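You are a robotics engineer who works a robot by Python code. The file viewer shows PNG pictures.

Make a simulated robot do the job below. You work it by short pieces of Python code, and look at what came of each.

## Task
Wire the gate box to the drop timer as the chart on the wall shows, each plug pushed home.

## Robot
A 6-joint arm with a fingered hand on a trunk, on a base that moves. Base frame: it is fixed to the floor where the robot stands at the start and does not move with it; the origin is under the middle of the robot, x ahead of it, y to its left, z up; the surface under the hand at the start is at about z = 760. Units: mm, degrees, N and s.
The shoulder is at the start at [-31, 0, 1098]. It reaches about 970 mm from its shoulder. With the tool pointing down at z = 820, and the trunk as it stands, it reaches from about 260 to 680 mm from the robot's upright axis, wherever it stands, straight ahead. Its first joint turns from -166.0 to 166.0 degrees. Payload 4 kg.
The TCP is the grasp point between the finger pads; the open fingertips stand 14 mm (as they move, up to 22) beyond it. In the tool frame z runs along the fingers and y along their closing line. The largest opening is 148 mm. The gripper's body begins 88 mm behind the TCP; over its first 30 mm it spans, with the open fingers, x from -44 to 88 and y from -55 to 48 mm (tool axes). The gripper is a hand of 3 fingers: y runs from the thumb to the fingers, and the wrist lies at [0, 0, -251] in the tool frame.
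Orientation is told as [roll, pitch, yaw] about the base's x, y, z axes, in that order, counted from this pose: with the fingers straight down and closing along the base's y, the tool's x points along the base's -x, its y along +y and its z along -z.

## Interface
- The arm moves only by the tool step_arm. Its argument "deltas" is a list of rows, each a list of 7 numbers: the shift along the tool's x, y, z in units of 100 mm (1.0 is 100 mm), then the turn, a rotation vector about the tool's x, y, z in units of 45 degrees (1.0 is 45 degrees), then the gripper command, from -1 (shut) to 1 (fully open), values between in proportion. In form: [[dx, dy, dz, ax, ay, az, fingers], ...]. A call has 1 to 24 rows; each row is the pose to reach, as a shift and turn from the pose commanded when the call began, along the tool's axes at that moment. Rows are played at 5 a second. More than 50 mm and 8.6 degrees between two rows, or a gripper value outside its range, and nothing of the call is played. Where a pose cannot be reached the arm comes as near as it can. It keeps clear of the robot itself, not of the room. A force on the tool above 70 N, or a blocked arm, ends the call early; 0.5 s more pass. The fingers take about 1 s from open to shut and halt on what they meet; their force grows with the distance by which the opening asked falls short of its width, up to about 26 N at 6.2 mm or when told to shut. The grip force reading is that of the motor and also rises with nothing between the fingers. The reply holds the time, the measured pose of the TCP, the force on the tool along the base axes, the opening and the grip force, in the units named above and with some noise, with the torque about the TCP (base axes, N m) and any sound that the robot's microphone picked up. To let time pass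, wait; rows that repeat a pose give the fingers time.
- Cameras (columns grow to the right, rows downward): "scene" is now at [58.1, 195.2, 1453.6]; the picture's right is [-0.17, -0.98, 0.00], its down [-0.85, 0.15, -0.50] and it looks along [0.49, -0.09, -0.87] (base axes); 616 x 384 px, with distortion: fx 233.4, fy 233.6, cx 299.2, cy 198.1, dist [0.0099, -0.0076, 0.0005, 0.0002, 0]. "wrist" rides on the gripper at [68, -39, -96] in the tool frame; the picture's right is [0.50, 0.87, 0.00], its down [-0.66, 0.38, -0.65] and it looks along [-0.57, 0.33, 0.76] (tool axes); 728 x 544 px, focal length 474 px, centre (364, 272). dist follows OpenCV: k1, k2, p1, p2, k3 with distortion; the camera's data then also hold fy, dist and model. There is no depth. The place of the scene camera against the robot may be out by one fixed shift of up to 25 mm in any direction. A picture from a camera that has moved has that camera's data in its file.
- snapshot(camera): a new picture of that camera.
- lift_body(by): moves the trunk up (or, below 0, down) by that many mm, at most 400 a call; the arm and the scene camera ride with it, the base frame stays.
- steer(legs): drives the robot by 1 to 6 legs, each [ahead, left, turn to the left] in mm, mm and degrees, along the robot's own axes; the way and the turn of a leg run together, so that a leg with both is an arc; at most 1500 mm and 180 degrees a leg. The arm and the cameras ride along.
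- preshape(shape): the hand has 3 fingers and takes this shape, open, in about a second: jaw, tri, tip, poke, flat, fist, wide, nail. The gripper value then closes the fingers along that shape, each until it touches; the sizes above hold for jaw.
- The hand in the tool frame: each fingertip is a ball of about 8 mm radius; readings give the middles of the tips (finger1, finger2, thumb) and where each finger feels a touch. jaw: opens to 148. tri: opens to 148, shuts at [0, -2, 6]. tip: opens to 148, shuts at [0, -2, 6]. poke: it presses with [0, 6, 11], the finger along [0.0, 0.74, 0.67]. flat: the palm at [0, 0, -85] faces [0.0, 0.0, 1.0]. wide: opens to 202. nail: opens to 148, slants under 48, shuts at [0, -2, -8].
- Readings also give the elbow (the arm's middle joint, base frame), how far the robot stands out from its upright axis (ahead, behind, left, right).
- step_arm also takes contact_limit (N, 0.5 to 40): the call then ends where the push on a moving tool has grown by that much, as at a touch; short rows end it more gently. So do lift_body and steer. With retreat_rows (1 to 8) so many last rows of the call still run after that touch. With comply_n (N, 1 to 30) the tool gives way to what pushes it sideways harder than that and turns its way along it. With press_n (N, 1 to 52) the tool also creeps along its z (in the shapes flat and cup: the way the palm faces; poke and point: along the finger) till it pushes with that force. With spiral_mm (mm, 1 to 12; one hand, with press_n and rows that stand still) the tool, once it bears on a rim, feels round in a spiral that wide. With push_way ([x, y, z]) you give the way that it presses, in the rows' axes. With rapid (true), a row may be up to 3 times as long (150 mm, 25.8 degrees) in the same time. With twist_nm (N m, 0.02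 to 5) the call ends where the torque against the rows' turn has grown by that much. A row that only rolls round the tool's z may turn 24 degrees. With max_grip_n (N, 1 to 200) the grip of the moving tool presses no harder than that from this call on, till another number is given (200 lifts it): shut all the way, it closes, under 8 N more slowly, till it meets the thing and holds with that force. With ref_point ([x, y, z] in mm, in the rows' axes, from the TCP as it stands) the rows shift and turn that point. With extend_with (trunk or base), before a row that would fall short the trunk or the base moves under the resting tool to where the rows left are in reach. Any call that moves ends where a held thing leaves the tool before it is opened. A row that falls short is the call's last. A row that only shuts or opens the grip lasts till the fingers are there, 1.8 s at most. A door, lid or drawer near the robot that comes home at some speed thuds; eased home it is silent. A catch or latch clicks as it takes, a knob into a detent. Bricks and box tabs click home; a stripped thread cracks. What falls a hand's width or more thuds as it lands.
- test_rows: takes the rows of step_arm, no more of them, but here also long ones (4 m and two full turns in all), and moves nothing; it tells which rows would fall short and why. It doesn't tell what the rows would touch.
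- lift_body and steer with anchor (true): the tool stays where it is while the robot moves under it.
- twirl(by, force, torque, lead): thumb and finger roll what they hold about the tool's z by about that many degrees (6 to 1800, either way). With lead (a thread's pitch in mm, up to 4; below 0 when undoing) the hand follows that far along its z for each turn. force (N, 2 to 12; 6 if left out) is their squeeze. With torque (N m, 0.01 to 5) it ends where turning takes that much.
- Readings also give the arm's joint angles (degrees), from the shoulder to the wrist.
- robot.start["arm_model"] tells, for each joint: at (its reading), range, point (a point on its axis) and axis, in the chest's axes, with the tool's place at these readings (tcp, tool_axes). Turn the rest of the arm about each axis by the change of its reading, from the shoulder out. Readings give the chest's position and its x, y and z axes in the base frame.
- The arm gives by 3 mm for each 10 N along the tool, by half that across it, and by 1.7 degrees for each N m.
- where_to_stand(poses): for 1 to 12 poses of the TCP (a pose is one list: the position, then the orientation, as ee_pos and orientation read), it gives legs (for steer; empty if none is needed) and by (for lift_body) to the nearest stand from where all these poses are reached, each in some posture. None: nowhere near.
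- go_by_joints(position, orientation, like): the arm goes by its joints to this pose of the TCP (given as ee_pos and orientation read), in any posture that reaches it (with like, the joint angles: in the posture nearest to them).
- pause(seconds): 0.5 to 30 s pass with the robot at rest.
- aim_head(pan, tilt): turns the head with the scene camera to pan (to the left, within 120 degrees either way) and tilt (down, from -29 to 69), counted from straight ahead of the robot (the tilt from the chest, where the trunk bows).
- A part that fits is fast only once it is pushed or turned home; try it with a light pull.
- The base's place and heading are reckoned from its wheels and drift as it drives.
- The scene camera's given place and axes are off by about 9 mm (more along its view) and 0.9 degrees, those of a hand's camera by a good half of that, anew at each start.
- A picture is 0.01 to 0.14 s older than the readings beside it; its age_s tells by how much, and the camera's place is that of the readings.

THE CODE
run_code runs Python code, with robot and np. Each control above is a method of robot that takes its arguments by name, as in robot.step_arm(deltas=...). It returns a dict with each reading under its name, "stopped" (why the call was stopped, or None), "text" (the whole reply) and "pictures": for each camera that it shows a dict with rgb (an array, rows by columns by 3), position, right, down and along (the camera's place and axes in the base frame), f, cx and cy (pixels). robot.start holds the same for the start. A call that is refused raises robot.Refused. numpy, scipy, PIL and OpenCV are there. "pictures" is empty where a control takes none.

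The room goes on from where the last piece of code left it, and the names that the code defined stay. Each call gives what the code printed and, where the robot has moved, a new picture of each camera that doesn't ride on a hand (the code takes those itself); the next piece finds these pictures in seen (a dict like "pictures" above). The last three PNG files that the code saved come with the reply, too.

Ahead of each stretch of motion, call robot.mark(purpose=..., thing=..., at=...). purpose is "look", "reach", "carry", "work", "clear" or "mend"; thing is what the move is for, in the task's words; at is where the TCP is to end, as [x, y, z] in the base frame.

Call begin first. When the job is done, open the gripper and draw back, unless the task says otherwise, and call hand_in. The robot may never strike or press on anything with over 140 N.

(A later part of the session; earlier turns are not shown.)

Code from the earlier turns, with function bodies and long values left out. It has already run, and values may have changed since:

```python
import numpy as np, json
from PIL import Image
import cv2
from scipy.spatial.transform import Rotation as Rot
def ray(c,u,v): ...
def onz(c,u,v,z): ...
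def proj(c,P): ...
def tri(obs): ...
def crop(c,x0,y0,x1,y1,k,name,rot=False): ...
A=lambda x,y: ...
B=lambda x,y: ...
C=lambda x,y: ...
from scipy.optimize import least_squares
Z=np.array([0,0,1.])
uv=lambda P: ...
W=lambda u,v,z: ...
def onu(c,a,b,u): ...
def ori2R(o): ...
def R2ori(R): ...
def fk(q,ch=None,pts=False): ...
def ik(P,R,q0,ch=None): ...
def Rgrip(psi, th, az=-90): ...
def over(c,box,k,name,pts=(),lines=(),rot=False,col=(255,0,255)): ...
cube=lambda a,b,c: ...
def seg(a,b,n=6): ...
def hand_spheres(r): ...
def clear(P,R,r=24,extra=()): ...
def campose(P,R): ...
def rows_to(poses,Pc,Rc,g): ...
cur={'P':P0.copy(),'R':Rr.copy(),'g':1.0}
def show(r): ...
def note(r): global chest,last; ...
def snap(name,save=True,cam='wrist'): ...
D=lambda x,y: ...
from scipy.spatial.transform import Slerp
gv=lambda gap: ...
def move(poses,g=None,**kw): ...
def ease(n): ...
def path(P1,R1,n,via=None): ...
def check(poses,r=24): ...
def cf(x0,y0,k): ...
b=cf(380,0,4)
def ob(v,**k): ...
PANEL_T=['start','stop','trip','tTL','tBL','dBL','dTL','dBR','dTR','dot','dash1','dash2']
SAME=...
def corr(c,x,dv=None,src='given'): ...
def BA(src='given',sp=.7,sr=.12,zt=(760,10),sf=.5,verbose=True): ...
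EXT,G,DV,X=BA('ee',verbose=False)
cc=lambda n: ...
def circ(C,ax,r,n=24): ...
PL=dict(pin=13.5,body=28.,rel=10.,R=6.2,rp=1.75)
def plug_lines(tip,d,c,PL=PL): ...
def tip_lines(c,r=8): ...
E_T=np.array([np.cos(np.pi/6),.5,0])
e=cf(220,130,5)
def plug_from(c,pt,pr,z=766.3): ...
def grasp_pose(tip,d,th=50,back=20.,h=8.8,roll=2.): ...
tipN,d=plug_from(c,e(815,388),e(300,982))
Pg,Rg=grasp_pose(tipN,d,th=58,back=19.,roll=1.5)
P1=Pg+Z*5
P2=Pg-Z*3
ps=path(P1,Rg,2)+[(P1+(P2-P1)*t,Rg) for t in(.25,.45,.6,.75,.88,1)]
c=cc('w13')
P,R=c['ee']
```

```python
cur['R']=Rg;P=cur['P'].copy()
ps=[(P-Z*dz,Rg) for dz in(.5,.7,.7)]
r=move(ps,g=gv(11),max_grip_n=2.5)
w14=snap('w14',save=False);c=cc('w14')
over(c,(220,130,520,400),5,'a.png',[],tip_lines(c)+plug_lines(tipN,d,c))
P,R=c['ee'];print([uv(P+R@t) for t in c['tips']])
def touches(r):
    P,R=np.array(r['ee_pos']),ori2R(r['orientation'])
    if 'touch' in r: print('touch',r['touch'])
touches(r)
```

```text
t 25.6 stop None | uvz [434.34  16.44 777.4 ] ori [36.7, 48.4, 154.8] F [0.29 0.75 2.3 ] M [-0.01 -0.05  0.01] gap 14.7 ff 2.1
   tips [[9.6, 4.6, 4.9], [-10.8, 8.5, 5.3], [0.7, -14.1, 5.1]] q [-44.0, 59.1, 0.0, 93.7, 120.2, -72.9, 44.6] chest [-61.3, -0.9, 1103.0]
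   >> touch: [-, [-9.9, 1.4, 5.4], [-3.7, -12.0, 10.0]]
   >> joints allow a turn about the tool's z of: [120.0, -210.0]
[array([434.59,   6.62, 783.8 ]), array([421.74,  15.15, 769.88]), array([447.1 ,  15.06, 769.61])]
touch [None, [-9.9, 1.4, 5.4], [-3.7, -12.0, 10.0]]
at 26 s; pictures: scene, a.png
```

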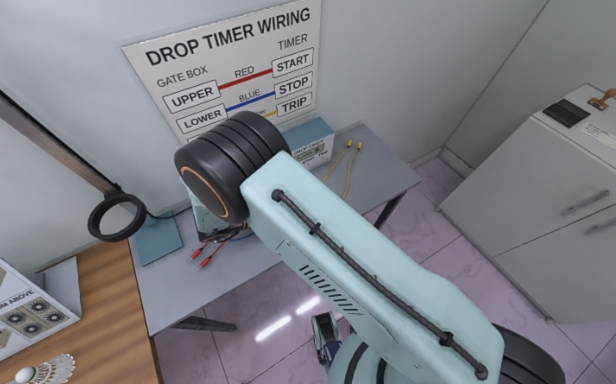

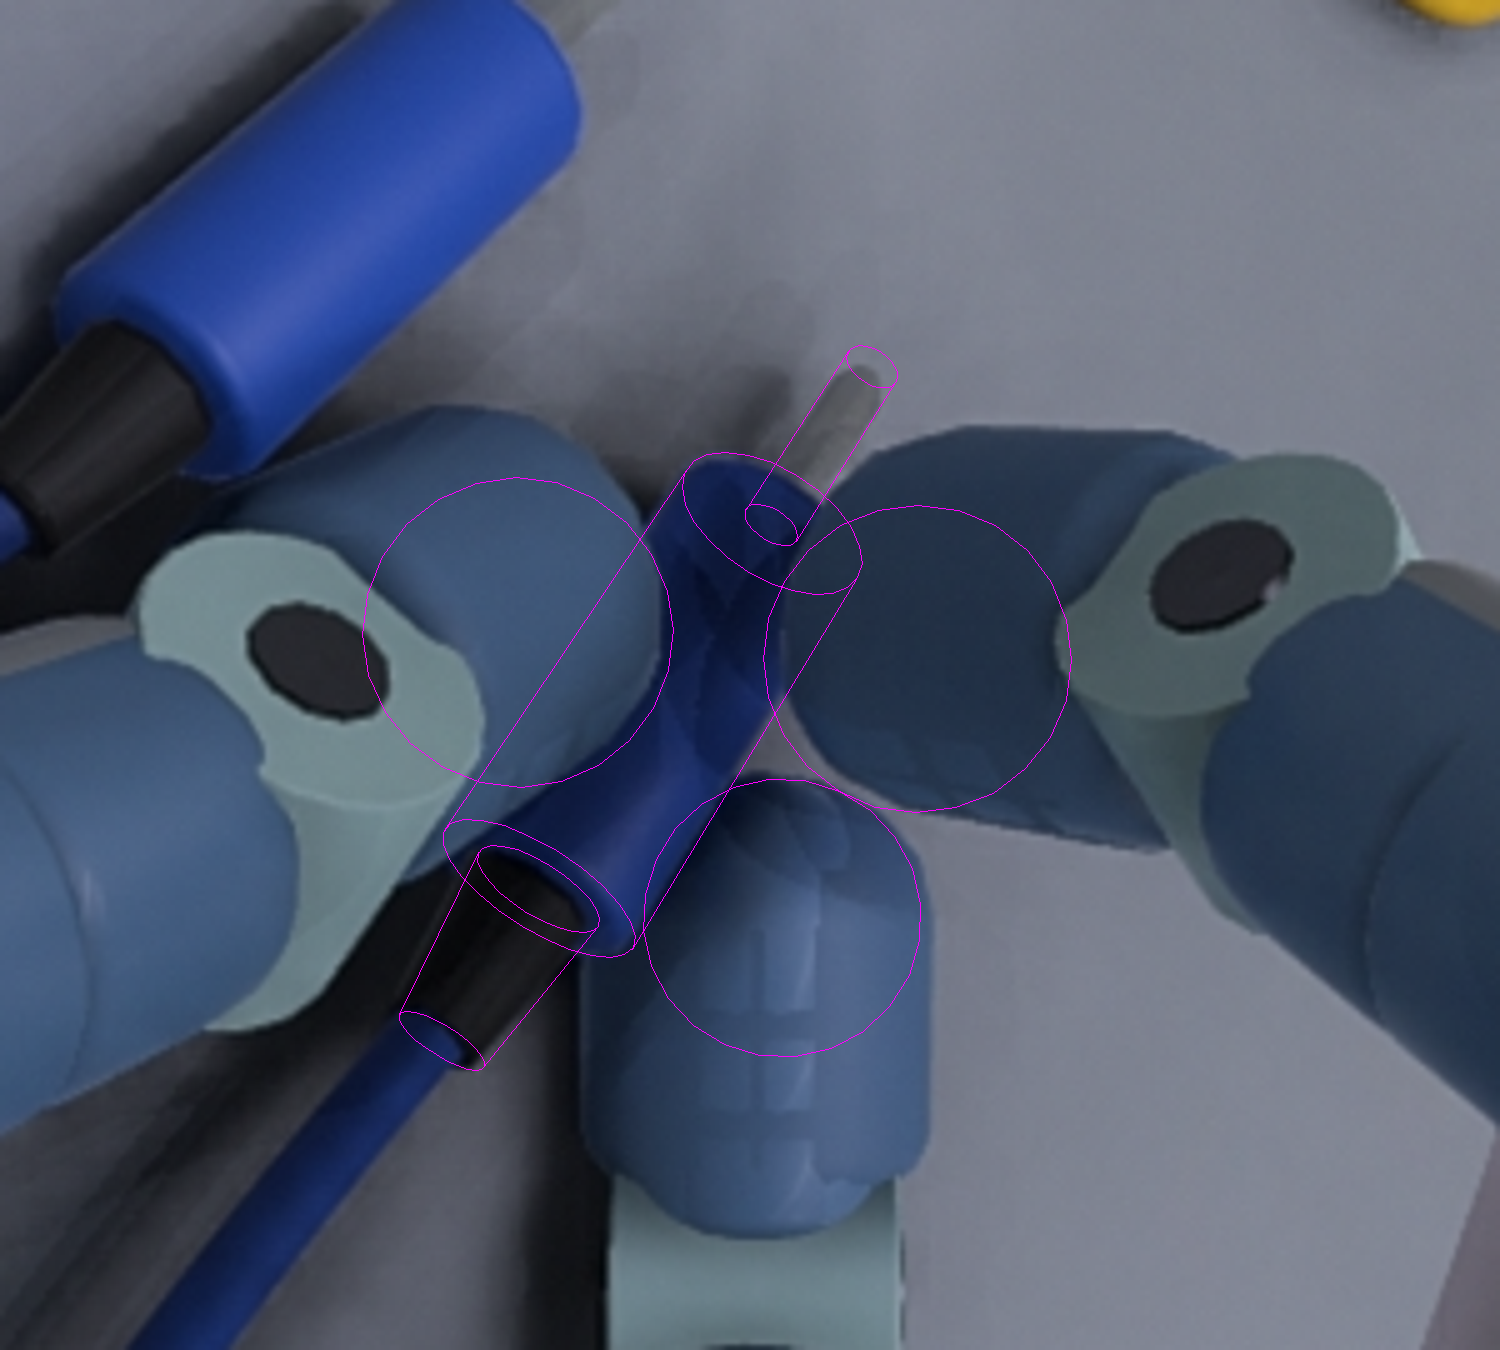

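```python
robot.mark(purpose='carry',thing='blue lead, near plug',at=[float(x) for x in W(515,-124,808)])
P=cur['P'].copy()
ps=[(P+Z*dz,Rg) for dz in(2,5,9,14,20,25)]
r=move(ps)
w15=snap('w15',save=False);c=cc('w15')
over(c,(220,130,520,400),5,'a.png',[],tip_lines(c));over(c,(0,0,728,544),2,'b.png')
P,R=c['ee'];print([uv(P+R@t) for t in c['tips']])
```

```text
t 27.2 stop None | uvz [433.3   15.12 802.1 ] ori [36.7, 48.3, 154.6] F [-0.24 -0.34  0.6 ] M [-0.01  0.05 -0.01] gap 14.6 ff 2.6
   tips [[9.6, 4.6, 4.9], [-11.6, 7.3, 5.4], [0.7, -14.1, 5.1]] q [-44.2, 55.8, 0.0, 95.5, 120.8, -73.7, 43.4] chest [-61.2, -0.9, 1103.0]
   >> touch: [-, [-10.2, 1.3, 5.7], [-3.8, -9.9, 5.8]]
   >> joints allow a turn about the tool's z of: [130.0, -210.0]
[array([433.52,   5.3 , 808.48]), array([421.39,  14.47, 793.46]), array([446.04,  13.71, 794.3 ])]
at 27 s; pictures: scene, a.png, b.png
```

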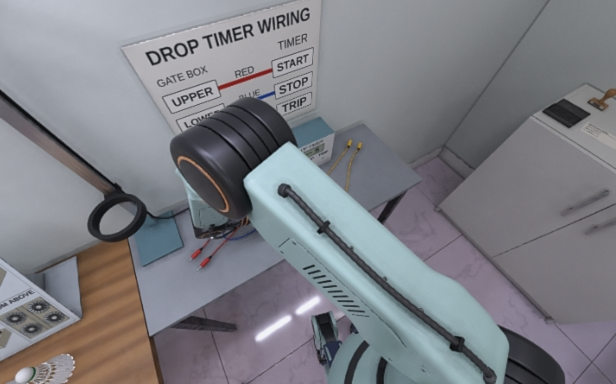

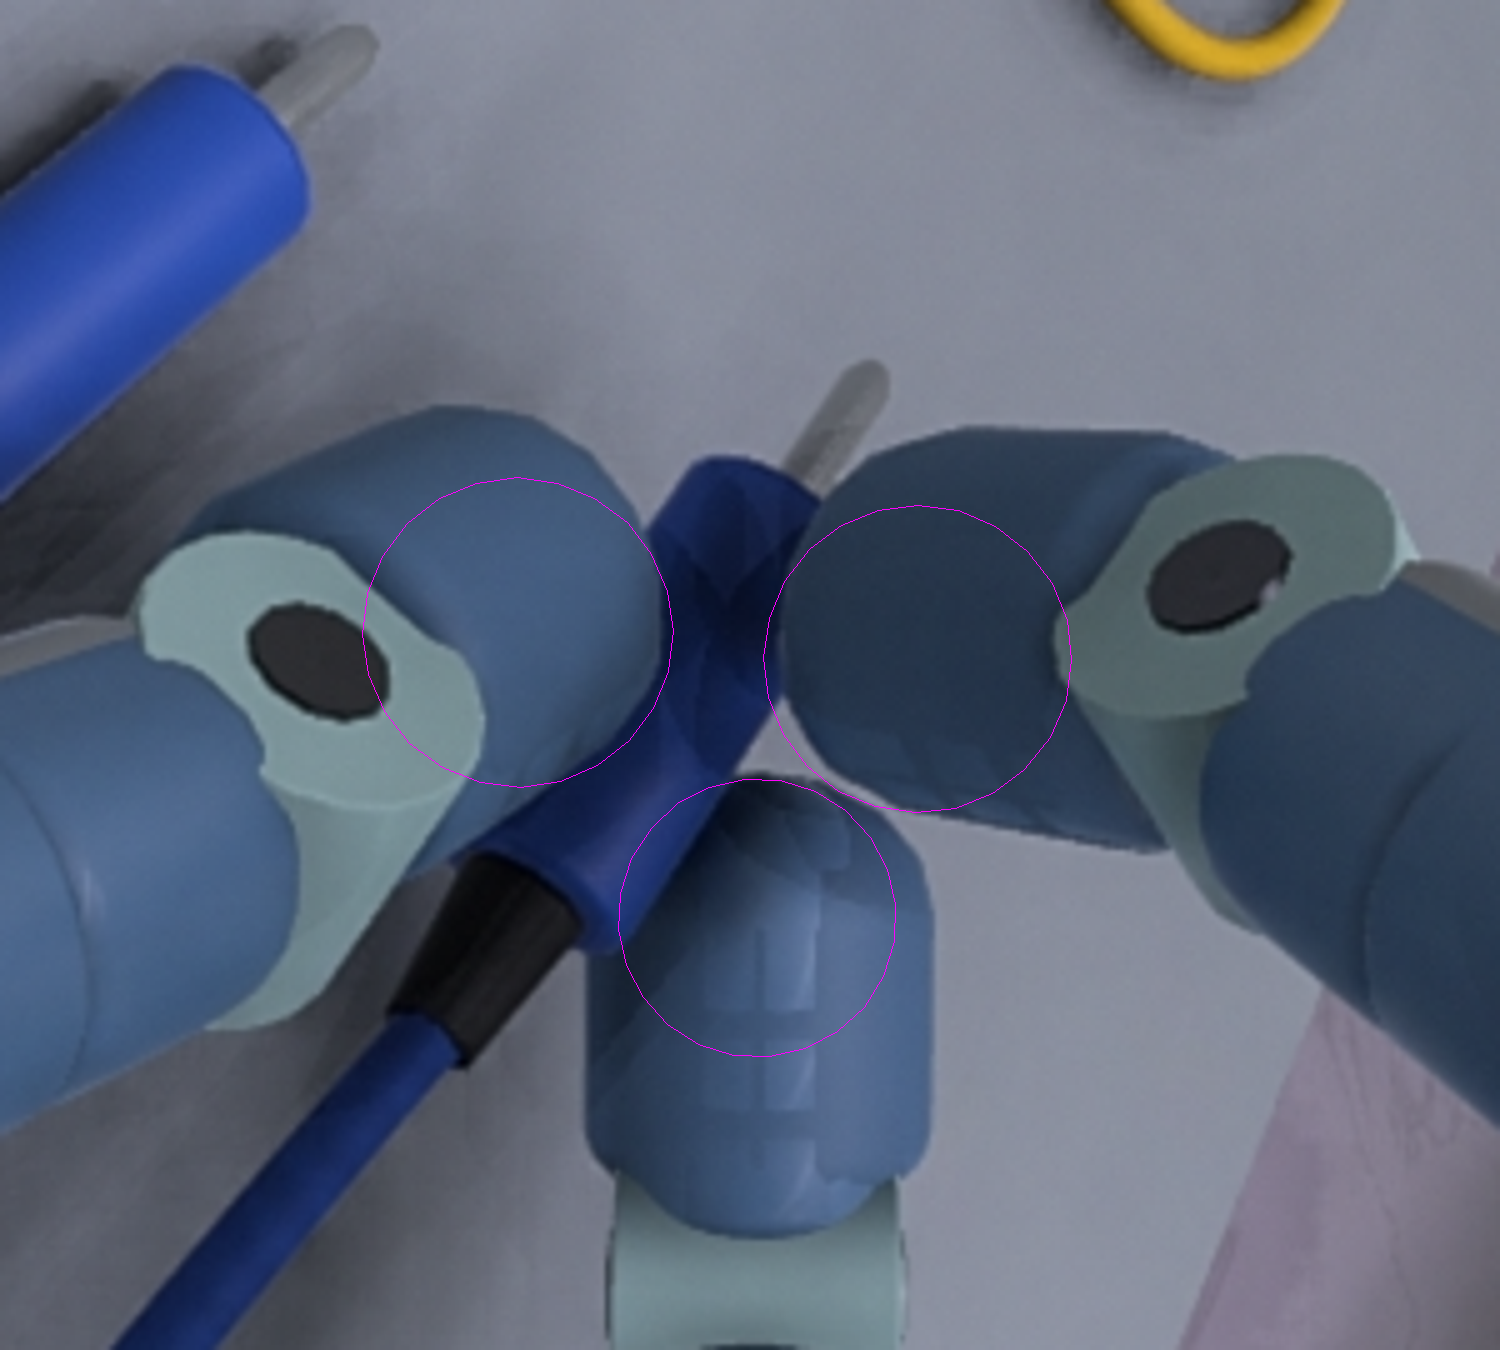

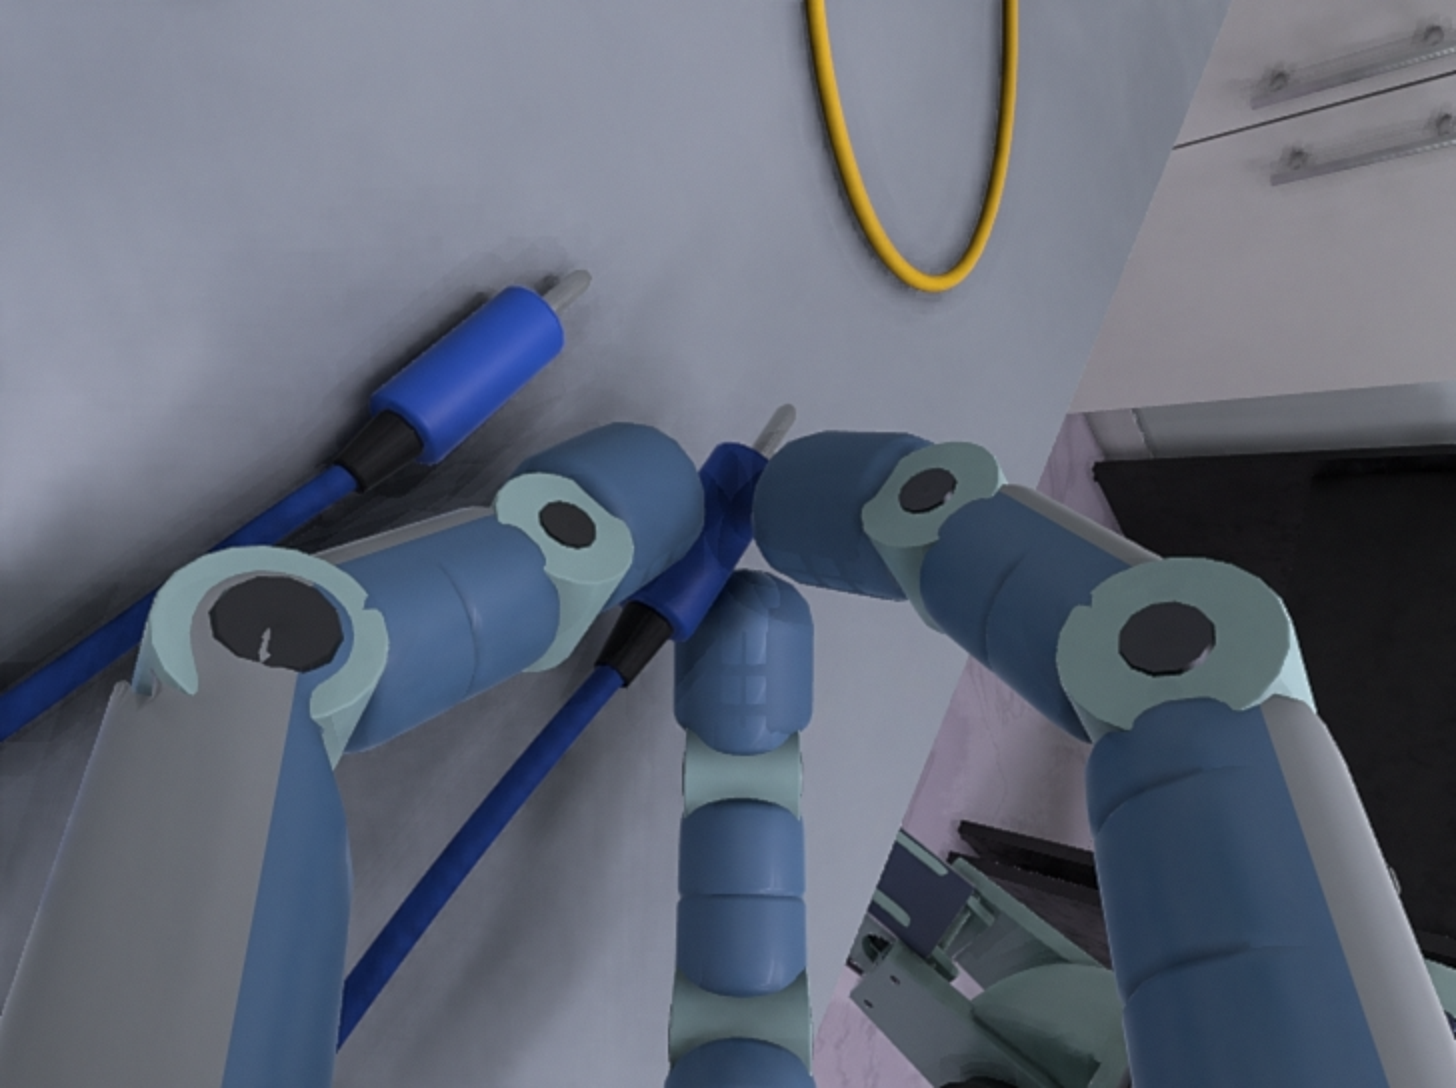

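```python
c=cc('w14');tp,dd=plug_from(c,e(862,373),e(432,1042),z=766.2)
P,R=c['ee'];TIP=R.T@(tp-P);DIR=R.T@dd;print('tool-frame tip',TIP,'dir',DIR)
PSI_IN=20.6
NI=np.array([np.cos(np.radians(PSI_IN)),np.sin(np.radians(PSI_IN)),0]);LI=np.cross(Z,NI)
def R_for(DIR,n=None,roll=0.):
    # tool orientation that lays the plug's axis along n, with finger 1 on top
    n=NI if n is None else n
    up=E_T-DIR*(E_T@DIR);up/=np.linalg.norm(up);up2=Z-n*(Z@n);up2/=np.linalg.norm(up2)
    return Rot.from_rotvec(n*np.radians(roll)).as_matrix()@np.c_[n,up2,np.cross(n,up2)]@np.c_[DIR,up,np.cross(DIR,up)].T
def bez(pts,t):
    p=[np.array(x,float) for x in pts]
    while len(p)>1: p=[a*(1-t)+b*t for a,b in zip(p,p[1:])]
    return p[0]
def bpath(ctrl,R1,n,rt=lambda t:t):
    sl=Slerp([0,1],Rot.from_matrix([cur['R'],R1]))
    return [(bez([cur['P']]+ctrl,t),sl(min(max(rt(t),0),1)).as_matrix()) for t in np.minimum(ease(n),1)]
R1=R_for(DIR);P1=X['stop']-NI*20-R1@TIP;print(uv(P1))
ps=bpath([W(410,-45,812),W(388,-128,812),P1],R1,20);check(ps,14)
r=move(ps)
w16=snap('w16',save=False);c=cc('w16');P,R=c['ee']
over(c,(0,0,728,544),2,'b.png',[X[k] for k in PANEL_T],plug_lines(P+R@TIP,R@DIR,c))
```

```text
plug [433.77 -17.2  766.2 ] heading -71.6 len 50.7
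tool-frame tip [ 7.55  3.92 34.57] dir [0.46 0.27 0.85]
[ 497.1  -124.94  807.63]
clear {'gate': 49, 'timer': 32, 'wall': 124, 'ring': 65, 'post': 183, 'table': 25} step [11.5  5.8] q min [-44.38  44.83   0.    98.64 -22.69 -73.    44.29] max [  2.2   54.63   0.   140.9  118.11 -61.    67.42]
t 31.6 stop None | uvz [ 499.39 -126.36  806.2 ] ori [38.4, 47.2, -112.1] F [-0.23  0.52  0.4 ] M [0.01 0.05 0.  ] gap 13.5 ff 2.2
   tips [[9.5, 5.1, 3.9], [-10.0, 8.1, 6.4], [0.7, -14.1, 5.1]] q [2.2, 45.2, 0.0, 129.2, -22.3, -61.0, 59.0] chest [-61.3, -0.9, 1103.0]
   >> touch: [-, [-9.2, 1.8, 7.2], [-4.2, -9.7, 7.5]]
   >> joints allow a turn about the tool's z of: [110.0, -230.0]
at 32 s; pictures: scene, b.png
```

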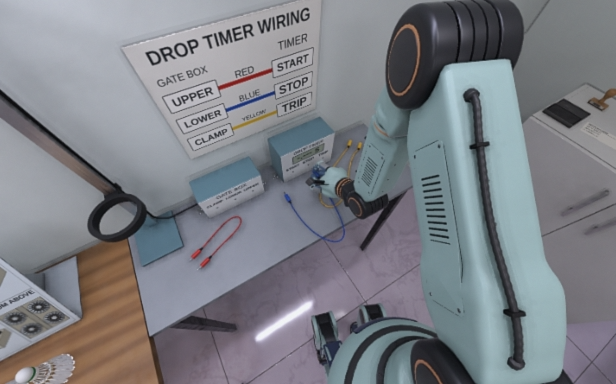

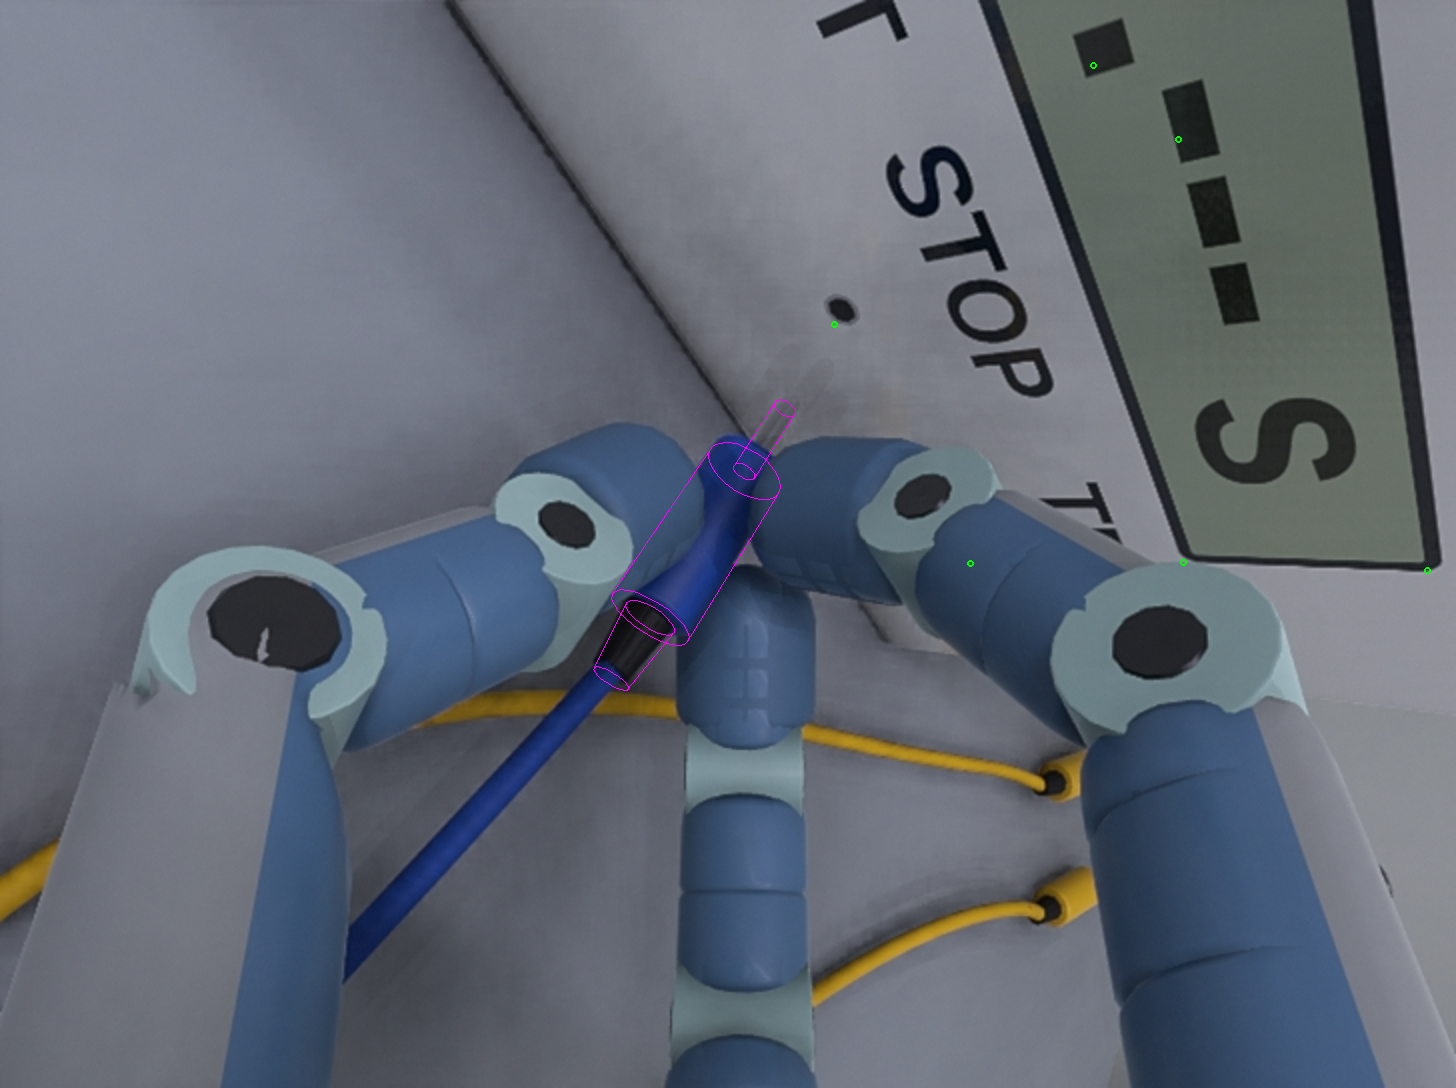

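```python
over(w16,(340,125,460,255),10,'a.png')
over(w16,(280,190,420,360),8,'b.png')
Image.fromarray(seen['scene']['rgb'][130:290,170:400]).resize((1610,1120),Image.BICUBIC).save('c.png')
def blob(c,p,h=10,thr=None):
    x,y=int(round(p[0])),int(round(p[1]));g=c['rgb'][y-h:y+h+1,x-h:x+h+1].astype(float).mean(2)
    lo=np.percentile(g,3);hi=np.percentile(g,80);w=np.clip((lo+.6*(hi-lo)-g)/(.35*(hi-lo)),0,1)
    from scipy import ndimage as ni
    lab,n=ni.label(w>0);yy,xx=np.mgrid[-h:h+1,-h:h+1]
    k=min(range(1,n+1),key=lambda k:((xx**2+yy**2)[lab==k]).min()-.01*(lab==k).sum());w=w*(lab==k)
    return np.array([x+(w*xx).sum()/w.sum(),y+(w*yy).sum()/w.sum()])
print(blob(w16,D(841,309)),blob(w16,D(1103,48),20),blob(w16,D(1191,121),24))
```

```text
[420.42 154.59] [551.52  23.68] [595.17  60.31]
at 32 s; pictures: a.png, b.png, c.png
```

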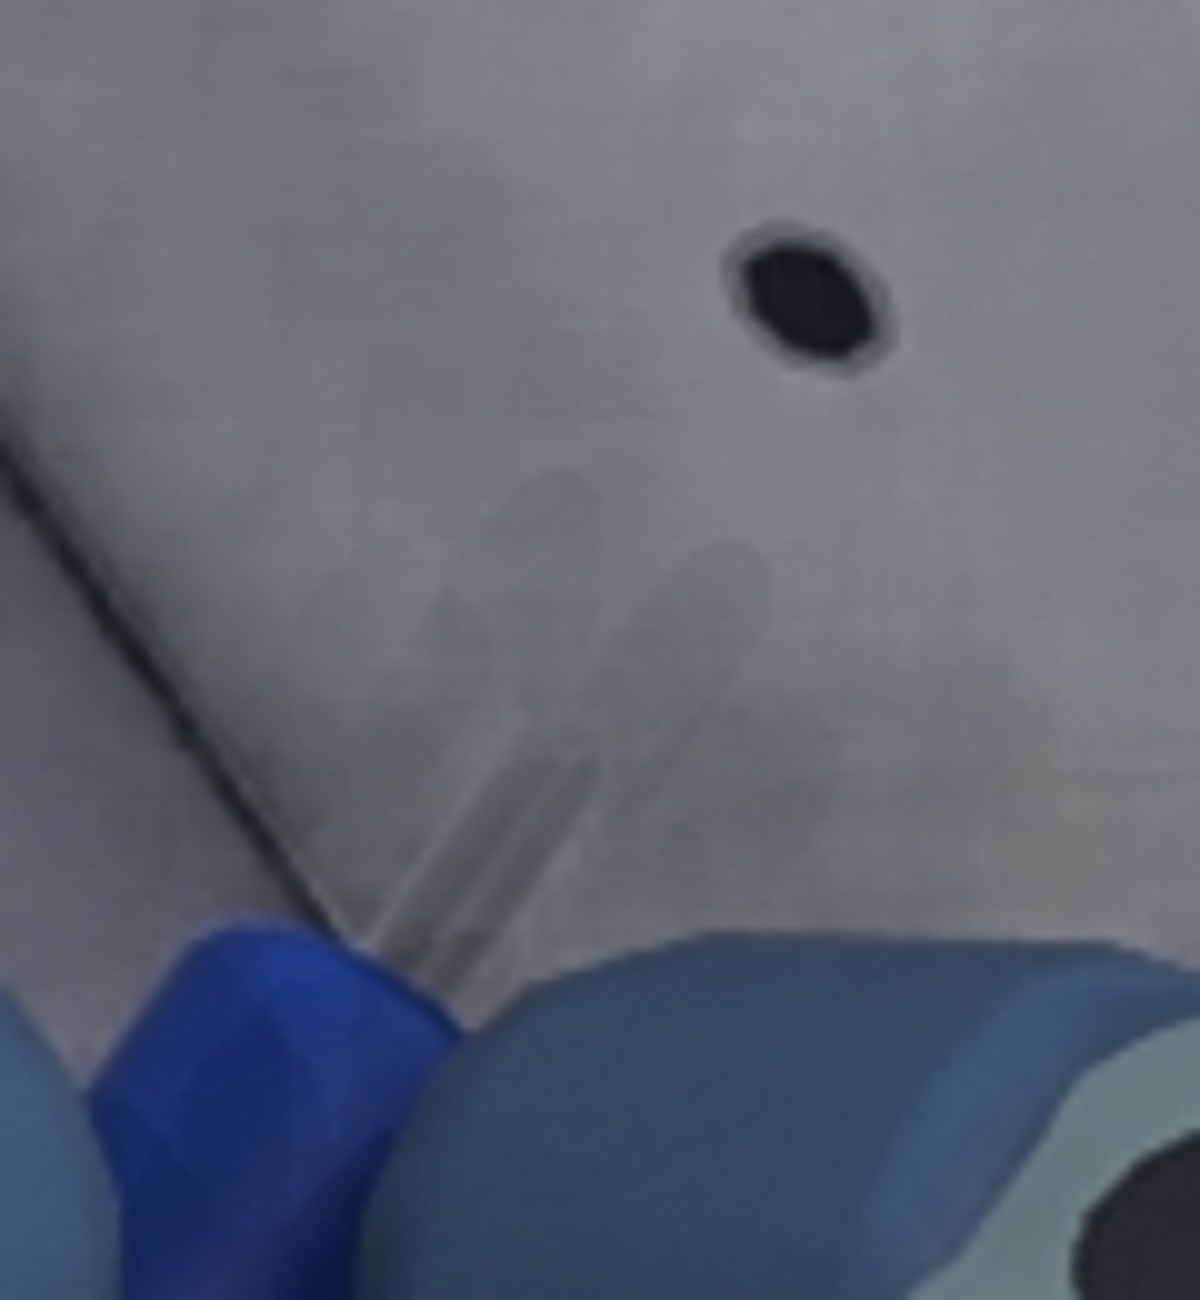

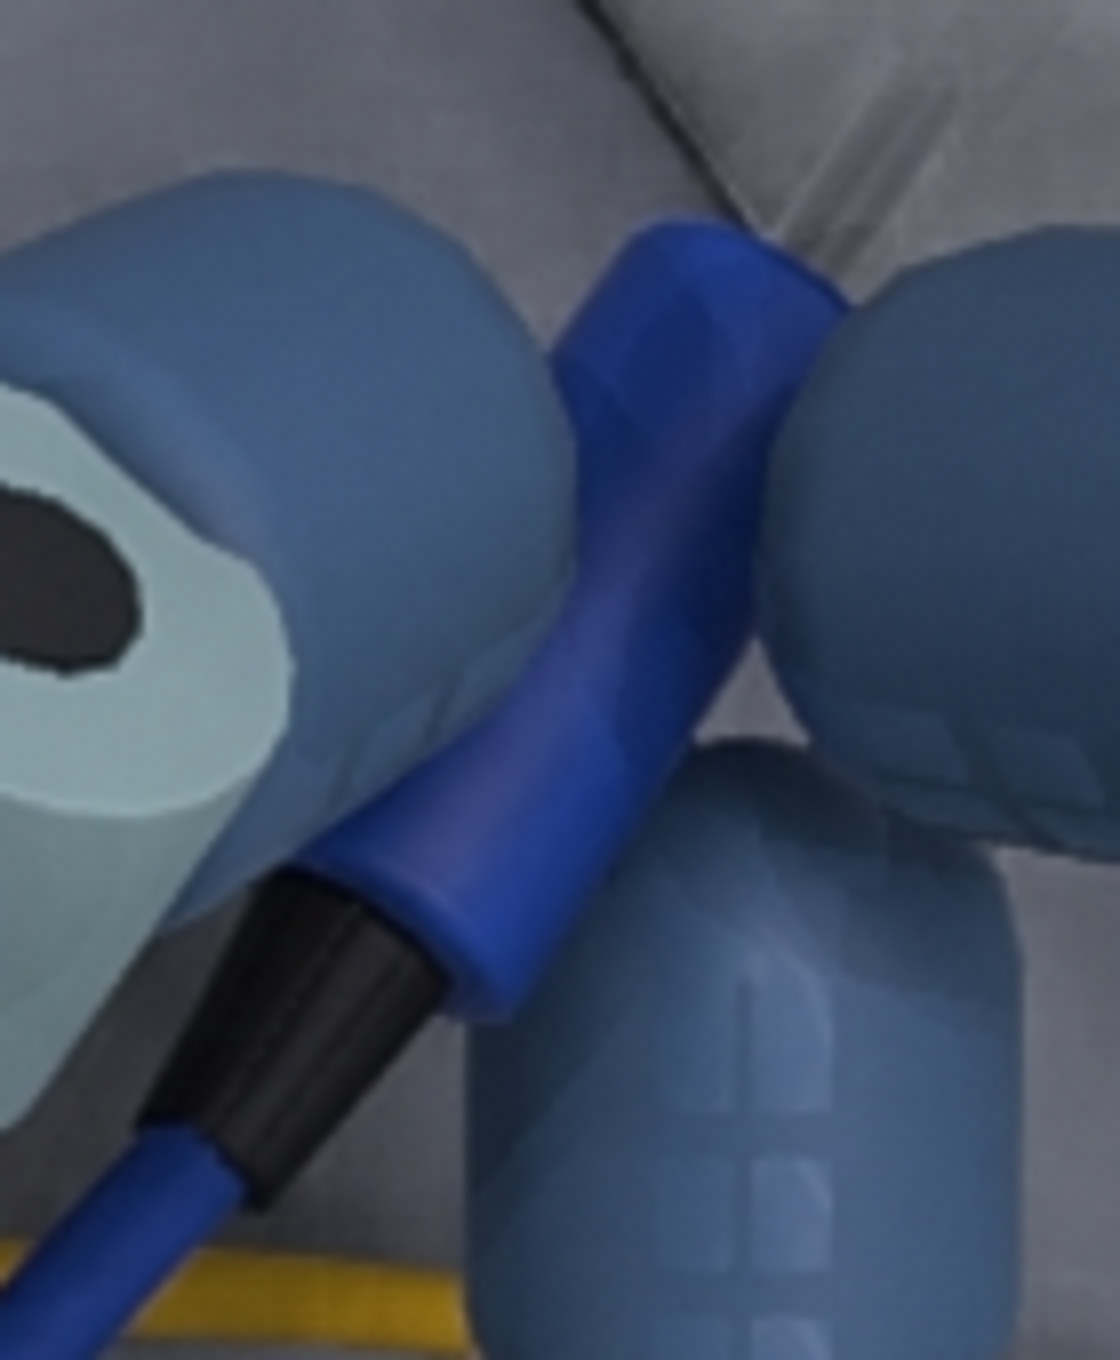

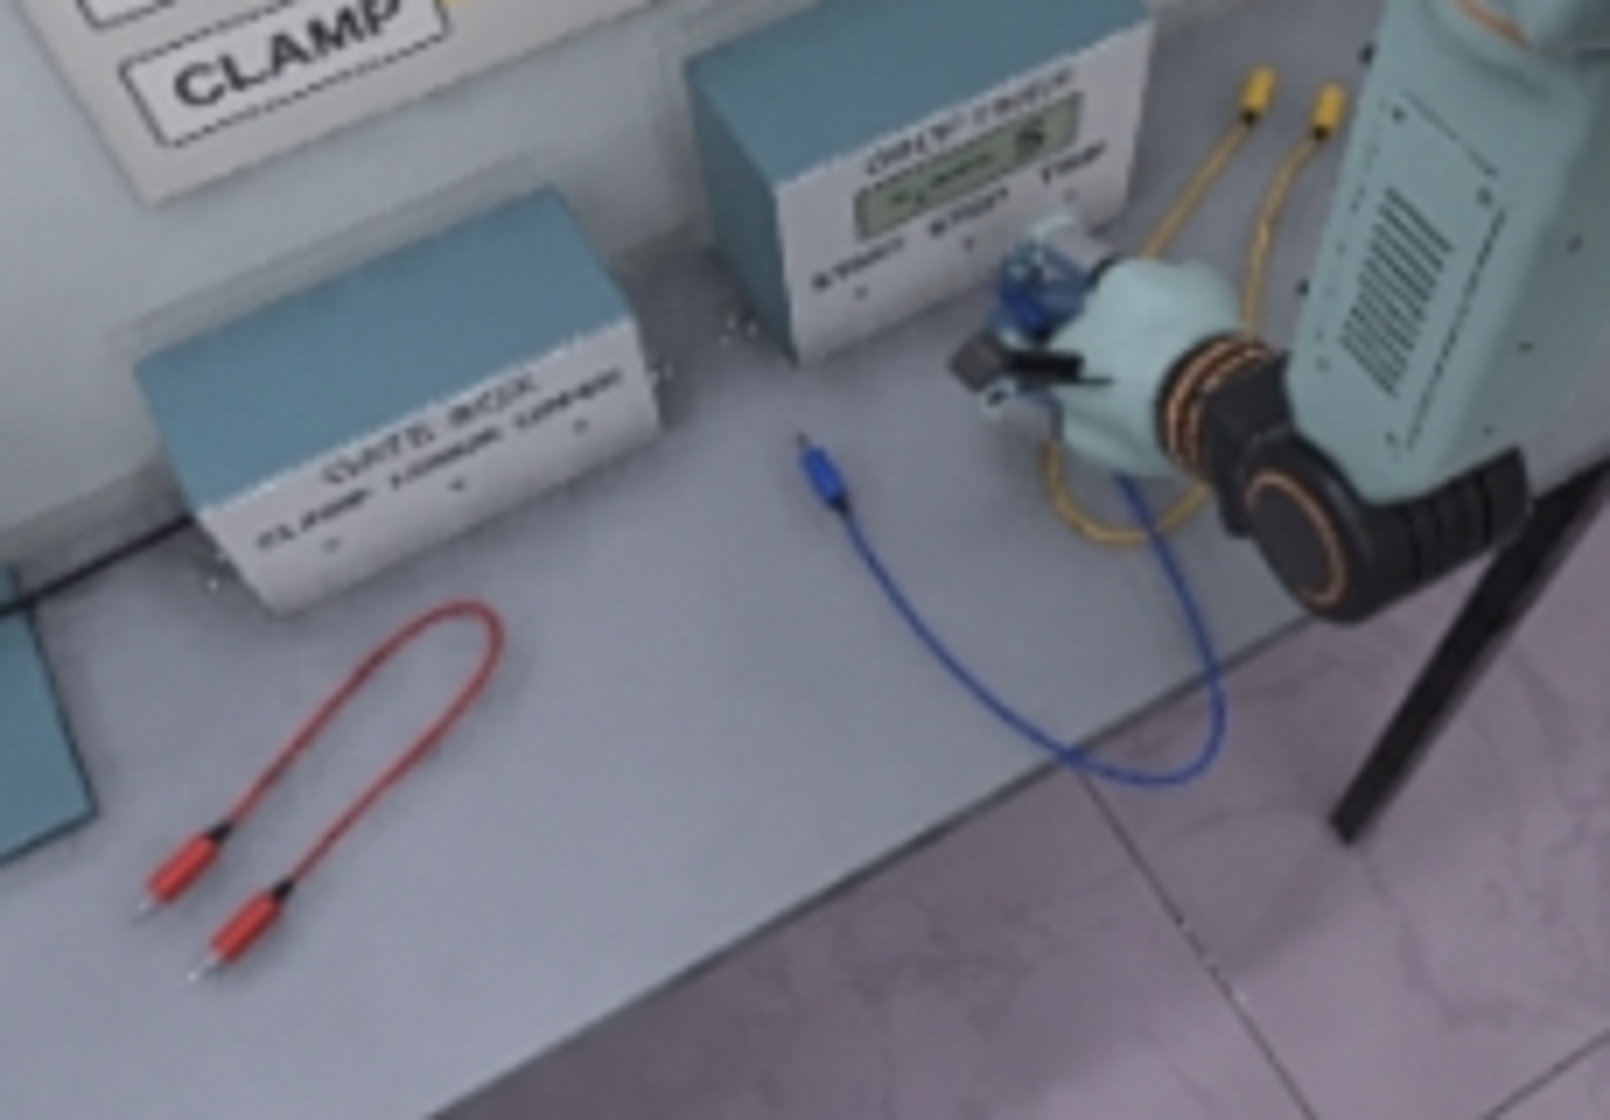

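```python
from scipy.spatial import ConvexHull
def toolcam(c):
    return corr(dict(c,ee=(np.zeros(3),np.eye(3))),EXT,None,'ee')
def chroma(c,col):
    g=cv2.GaussianBlur(c['rgb'].astype(np.float32),(0,0),.7)+8
    R_,G_,B_=g[...,0],g[...,1],g[...,2]
    return {'blue':(B_-1.72*G_),'red':(R_-1.65*G_),'yellow':(R_-1.6*B_)}[col]
def hull2(c,tip,d,prof):
    a=np.cross(d,[.1,.2,1]);a/=np.linalg.norm(a);b=np.cross(d,a);t=np.linspace(0,2*np.pi,48,endpoint=False)
    P=np.concatenate([tip-d*s_+r_*(np.outer(np.cos(t),a)+np.outer(np.sin(t),b)) for s_,r_ in prof])
    return ConvexHull(proj(c,P)).equations
def bodyprof():
    p,b,R_=PL['pin'],PL['body'],PL['R'];return [(p,R_-1),(p+.3,R_-.3),(p+1,R_),(p+b-1,R_),(p+b-.3,R_-.3),(p+b,R_-1)]
sd=lambda H,p:(p@H[:,:2].T+H[:,2]).max(1)
def contour(c,col,H,margin=9):
    ch=cv2.resize(chroma(c,col),None,fx=3,fy=3,interpolation=cv2.INTER_CUBIC)
    cs,_=cv2.findContours((ch>0).astype(np.uint8),cv2.RETR_EXTERNAL,cv2.CHAIN_APPROX_NONE)
    p=(np.concatenate([k[:,0] for k in cs if len(k)>60])+.5)/3-.5;p=p[::2]
    return p[np.abs(sd(H,p))<margin]
def fitplug(c,col,tip0,d0,end=None,tippx=None,pinch=None,flat=None,sang=3.,spos=3.,fixdim=True,name=None,box=None):
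    # c: camera in the frame of tip0,d0. pinch=(lateral unit vector, value, sigma) ; flat=(z of axis)
    a=np.cross(d0,[.1,.2,1]);a/=np.linalg.norm(a);b=np.cross(d0,a);Lp=PL['pin']+19
    def un(x):
        d=d0+np.radians(x[3])*a+np.radians(x[4])*b;d/=np.linalg.norm(d);return tip0-d0*Lp+x[:3]+d*Lp,d
    x=np.zeros(5);allp=contour(c,col,hull2(c,tip0,d0,bodyprof()),14)
    for thr in(7,4,2.2,1.3,1.0):
        s_=sd(hull2(c,*un(x),bodyprof()),allp);p=allp[(s_>-thr)&(s_<thr*2)]
        def f(x):
            t,d=un(x);r=[sd(hull2(c,t,d,bodyprof()),p)/1.2,x[:3]/spos,x[3:]/sang]
            if end is not None: r.append((proj(c,t-d*(PL['pin']+PL['body']+PL['rel']))-end)/.5)
            if tippx is not None: r.append((proj(c,t-d*.6)-tippx)/.6)
            if pinch is not None: r.append([((t-d*Lp)@pinch[0]-pinch[1])/pinch[2]])
            if flat is not None: r.append([(t[2]-flat)/.15,((t-d*45)[2]-flat)/.15])
            return np.concatenate(r)
        R_=least_squares(f,x,loss='soft_l1',diff_step=None,x_scale=1.,jac='3-point');x=R_.x
    t,d=un(x);print('fit n',len(p),'rms',sd(hull2(c,t,d,bodyprof()),p).std().round(2),'mean',sd(hull2(c,t,d,bodyprof()),p).mean().round(2),'dx',x)
    if name:
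        if box is None:
            q=proj(c,np.array([t,t-d*52]));lo=q.min(0)-35;hi=q.max(0)+35;box=(int(max(lo[0],0)),int(max(lo[1],0)),int(min(hi[0],728)),int(min(hi[1],544)))
        over(c,box,6,name,list(p[::6]),plug_lines(t,d,c))
    return t,d
LAT=np.array([.5,-.866,0])
PL['rel']=9.7
# check on the plug lying on the table (w4) and in the pinch on the table (w14)
t,d_=fitplug(cc('w4'),'blue',X['bFt'],(X['bFt']-X['bFr'])/np.linalg.norm(X['bFt']-X['bFr']),end=cf(160,100,4)(150,518));print(uv(t),uv(d_),uv(X['bFt']))
t,d_=fitplug(cc('w4'),'blue',X['bNt'],(X['bNt']-X['bNr'])/np.linalg.norm(X['bNt']-X['bNr']),end=cf(160,100,4)(563,930),name='a.png');print(uv(t),uv(d_),uv(X['bNt']))
t,d_=fitplug(toolcam(w14),'blue',TIP,DIR,end=e(432,1042),pinch=(LAT,0.3,.5));print(t,d_,TIP,DIR)
t,d_=fitplug(toolcam(w16),'blue',TIP,DIR,end=cf(280,190,8)(200,1165),pinch=(LAT,0.3,.5),name='b.png');print(t,d_)
ob('w16',stop=blob(w16,D(841,309)),dot=blob(w16,D(1103,48),20),dash2=blob(w16,D(1191,121),24),dash3=blob(w16,D(1213,212),22),dash4=blob(w16,D(1235,293),20),dBR=D(1186,558),dTR=D(1433,566))
ob('w1',dash3=b(868,1060),dash4=b(896,1102));PANEL_T+=['dash3','dash4'];SAME+=[('dash2','dash3'),('dash3','dash4')]
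ob('w4',bFr=cf(160,100,4)(150,518),bNr=cf(160,100,4)(563,930),bNt=cf(160,100,4)(962,400))
EXT,G,DV,X=BA('ee',sp=1.,zt=(760,.7))
```

```text
fit n 310 rms 0.62 mean -0.18 dx [-0.89 -1.88 -2.47 -1.08 -4.18]
[461.92 -23.72 766.33] [-0.14 -0.99  0.06] [462.49 -22.19 766.53]
fit n 244 rms 0.58 mean -0.21 dx [-1.48 -1.87 -3.04 -2.17 -3.11]
[423.24 -17.05 765.32] [-0.12 -0.99  0.04] [423.83 -15.65 766.77]
fit n 99 rms 0.58 mean 0.02 dx [ 0.21  0.85  0.35  0.26 -0.  ]
[ 7.8   4.63 34.95] [0.46 0.27 0.85] [ 7.55  3.92 34.57] [0.46 0.27 0.85]
fit n 125 rms 0.36 mean -0.09 dx [-0.17  0.5   2.03  1.19  8.87]
[11.62  4.41 33.85] [0.59 0.27 0.76]
ee cost 21.0 ext [-1.56 -8.33  0.99  0.05 -0.34 -0.18  0.09] +- [0.87 0.76 1.18 0.17 0.15 0.23 0.4 ] 
 table,psi,ut,ug [760.27  20.92 551.99 552.89] +- [0.68 0.31 0.73 0.82]
  {'w0': [-0.25, -0.03, -0.26, 0.09, -0.01, -0.08], 'w1': [0.4, 0.54, 0.38, 0.05, 0.01, 0.05], 'w16': [-0.23, -0.56, -0.31, -0.06, 0.02, 0.04], 'w2': [0.06, 0.08, -0.29, 0.01, -0.01, 0.04], 'w4': [0.02, -0.02, -0.08, -0.0, 0.01, -0.03]}
  {'bFr': [471.5, 28.4, 766.5], 'bFt': [463.1, -21.8, 765.9], 'bNr': [432.7, 34.5, 766.3], 'bNt': [424.6, -15.7, 765.9], 'clamp': [553.2, 207.5, 796.1], 'dBL': [551.9, -63.9, 835.7], 'dBR': [551.7, -181.8, 835.6], 'dTL': [552.0, -63.8, 868.7], 'dTR': [551.8, -181.7, 868.7], 'dash1': [551.7, -85.1, 852.3], 'dash2': [551.8, -106.9, 852.4], 'dash3': [551.8, -118.6, 852.4], 'dash4': [551.8, -130.4, 852.4], 'dot': [551.8, -96.2, 845.8], 'gBL': [553.3, 244.7, 760.9], 'gBR': [553.1, 49.1, 762.0], 'gTL': [553.2, 244.8, 853.7], 'gTR': [553.0, 49.1, 853.8], 'lower': [553.1, 147.0, 796.1], 'screw': [596.0, -9.9, 762.9], 'start': [551.8, -63.0, 796.2], 'stop': [551.9, -123.2, 796.3], 'tBL': [551.9, -24.5, 761.6], 'tTL': [552.1, -24.4, 895.3], 'trip':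 [551.7, -183.2, 796.2], 'upper': [553.0, 87.0, 796.1]}
  worst [(('w0', 'gTR'), [-0.2, -1.7]), (('w1', 'dTR'), [0.2, 0.7]), (('w0', 'tTL'), [0.5, -0.6]), (('w1', 'dBL'), [-0.5, -0.1])]
at 32 s; pictures: a.png, b.png
```

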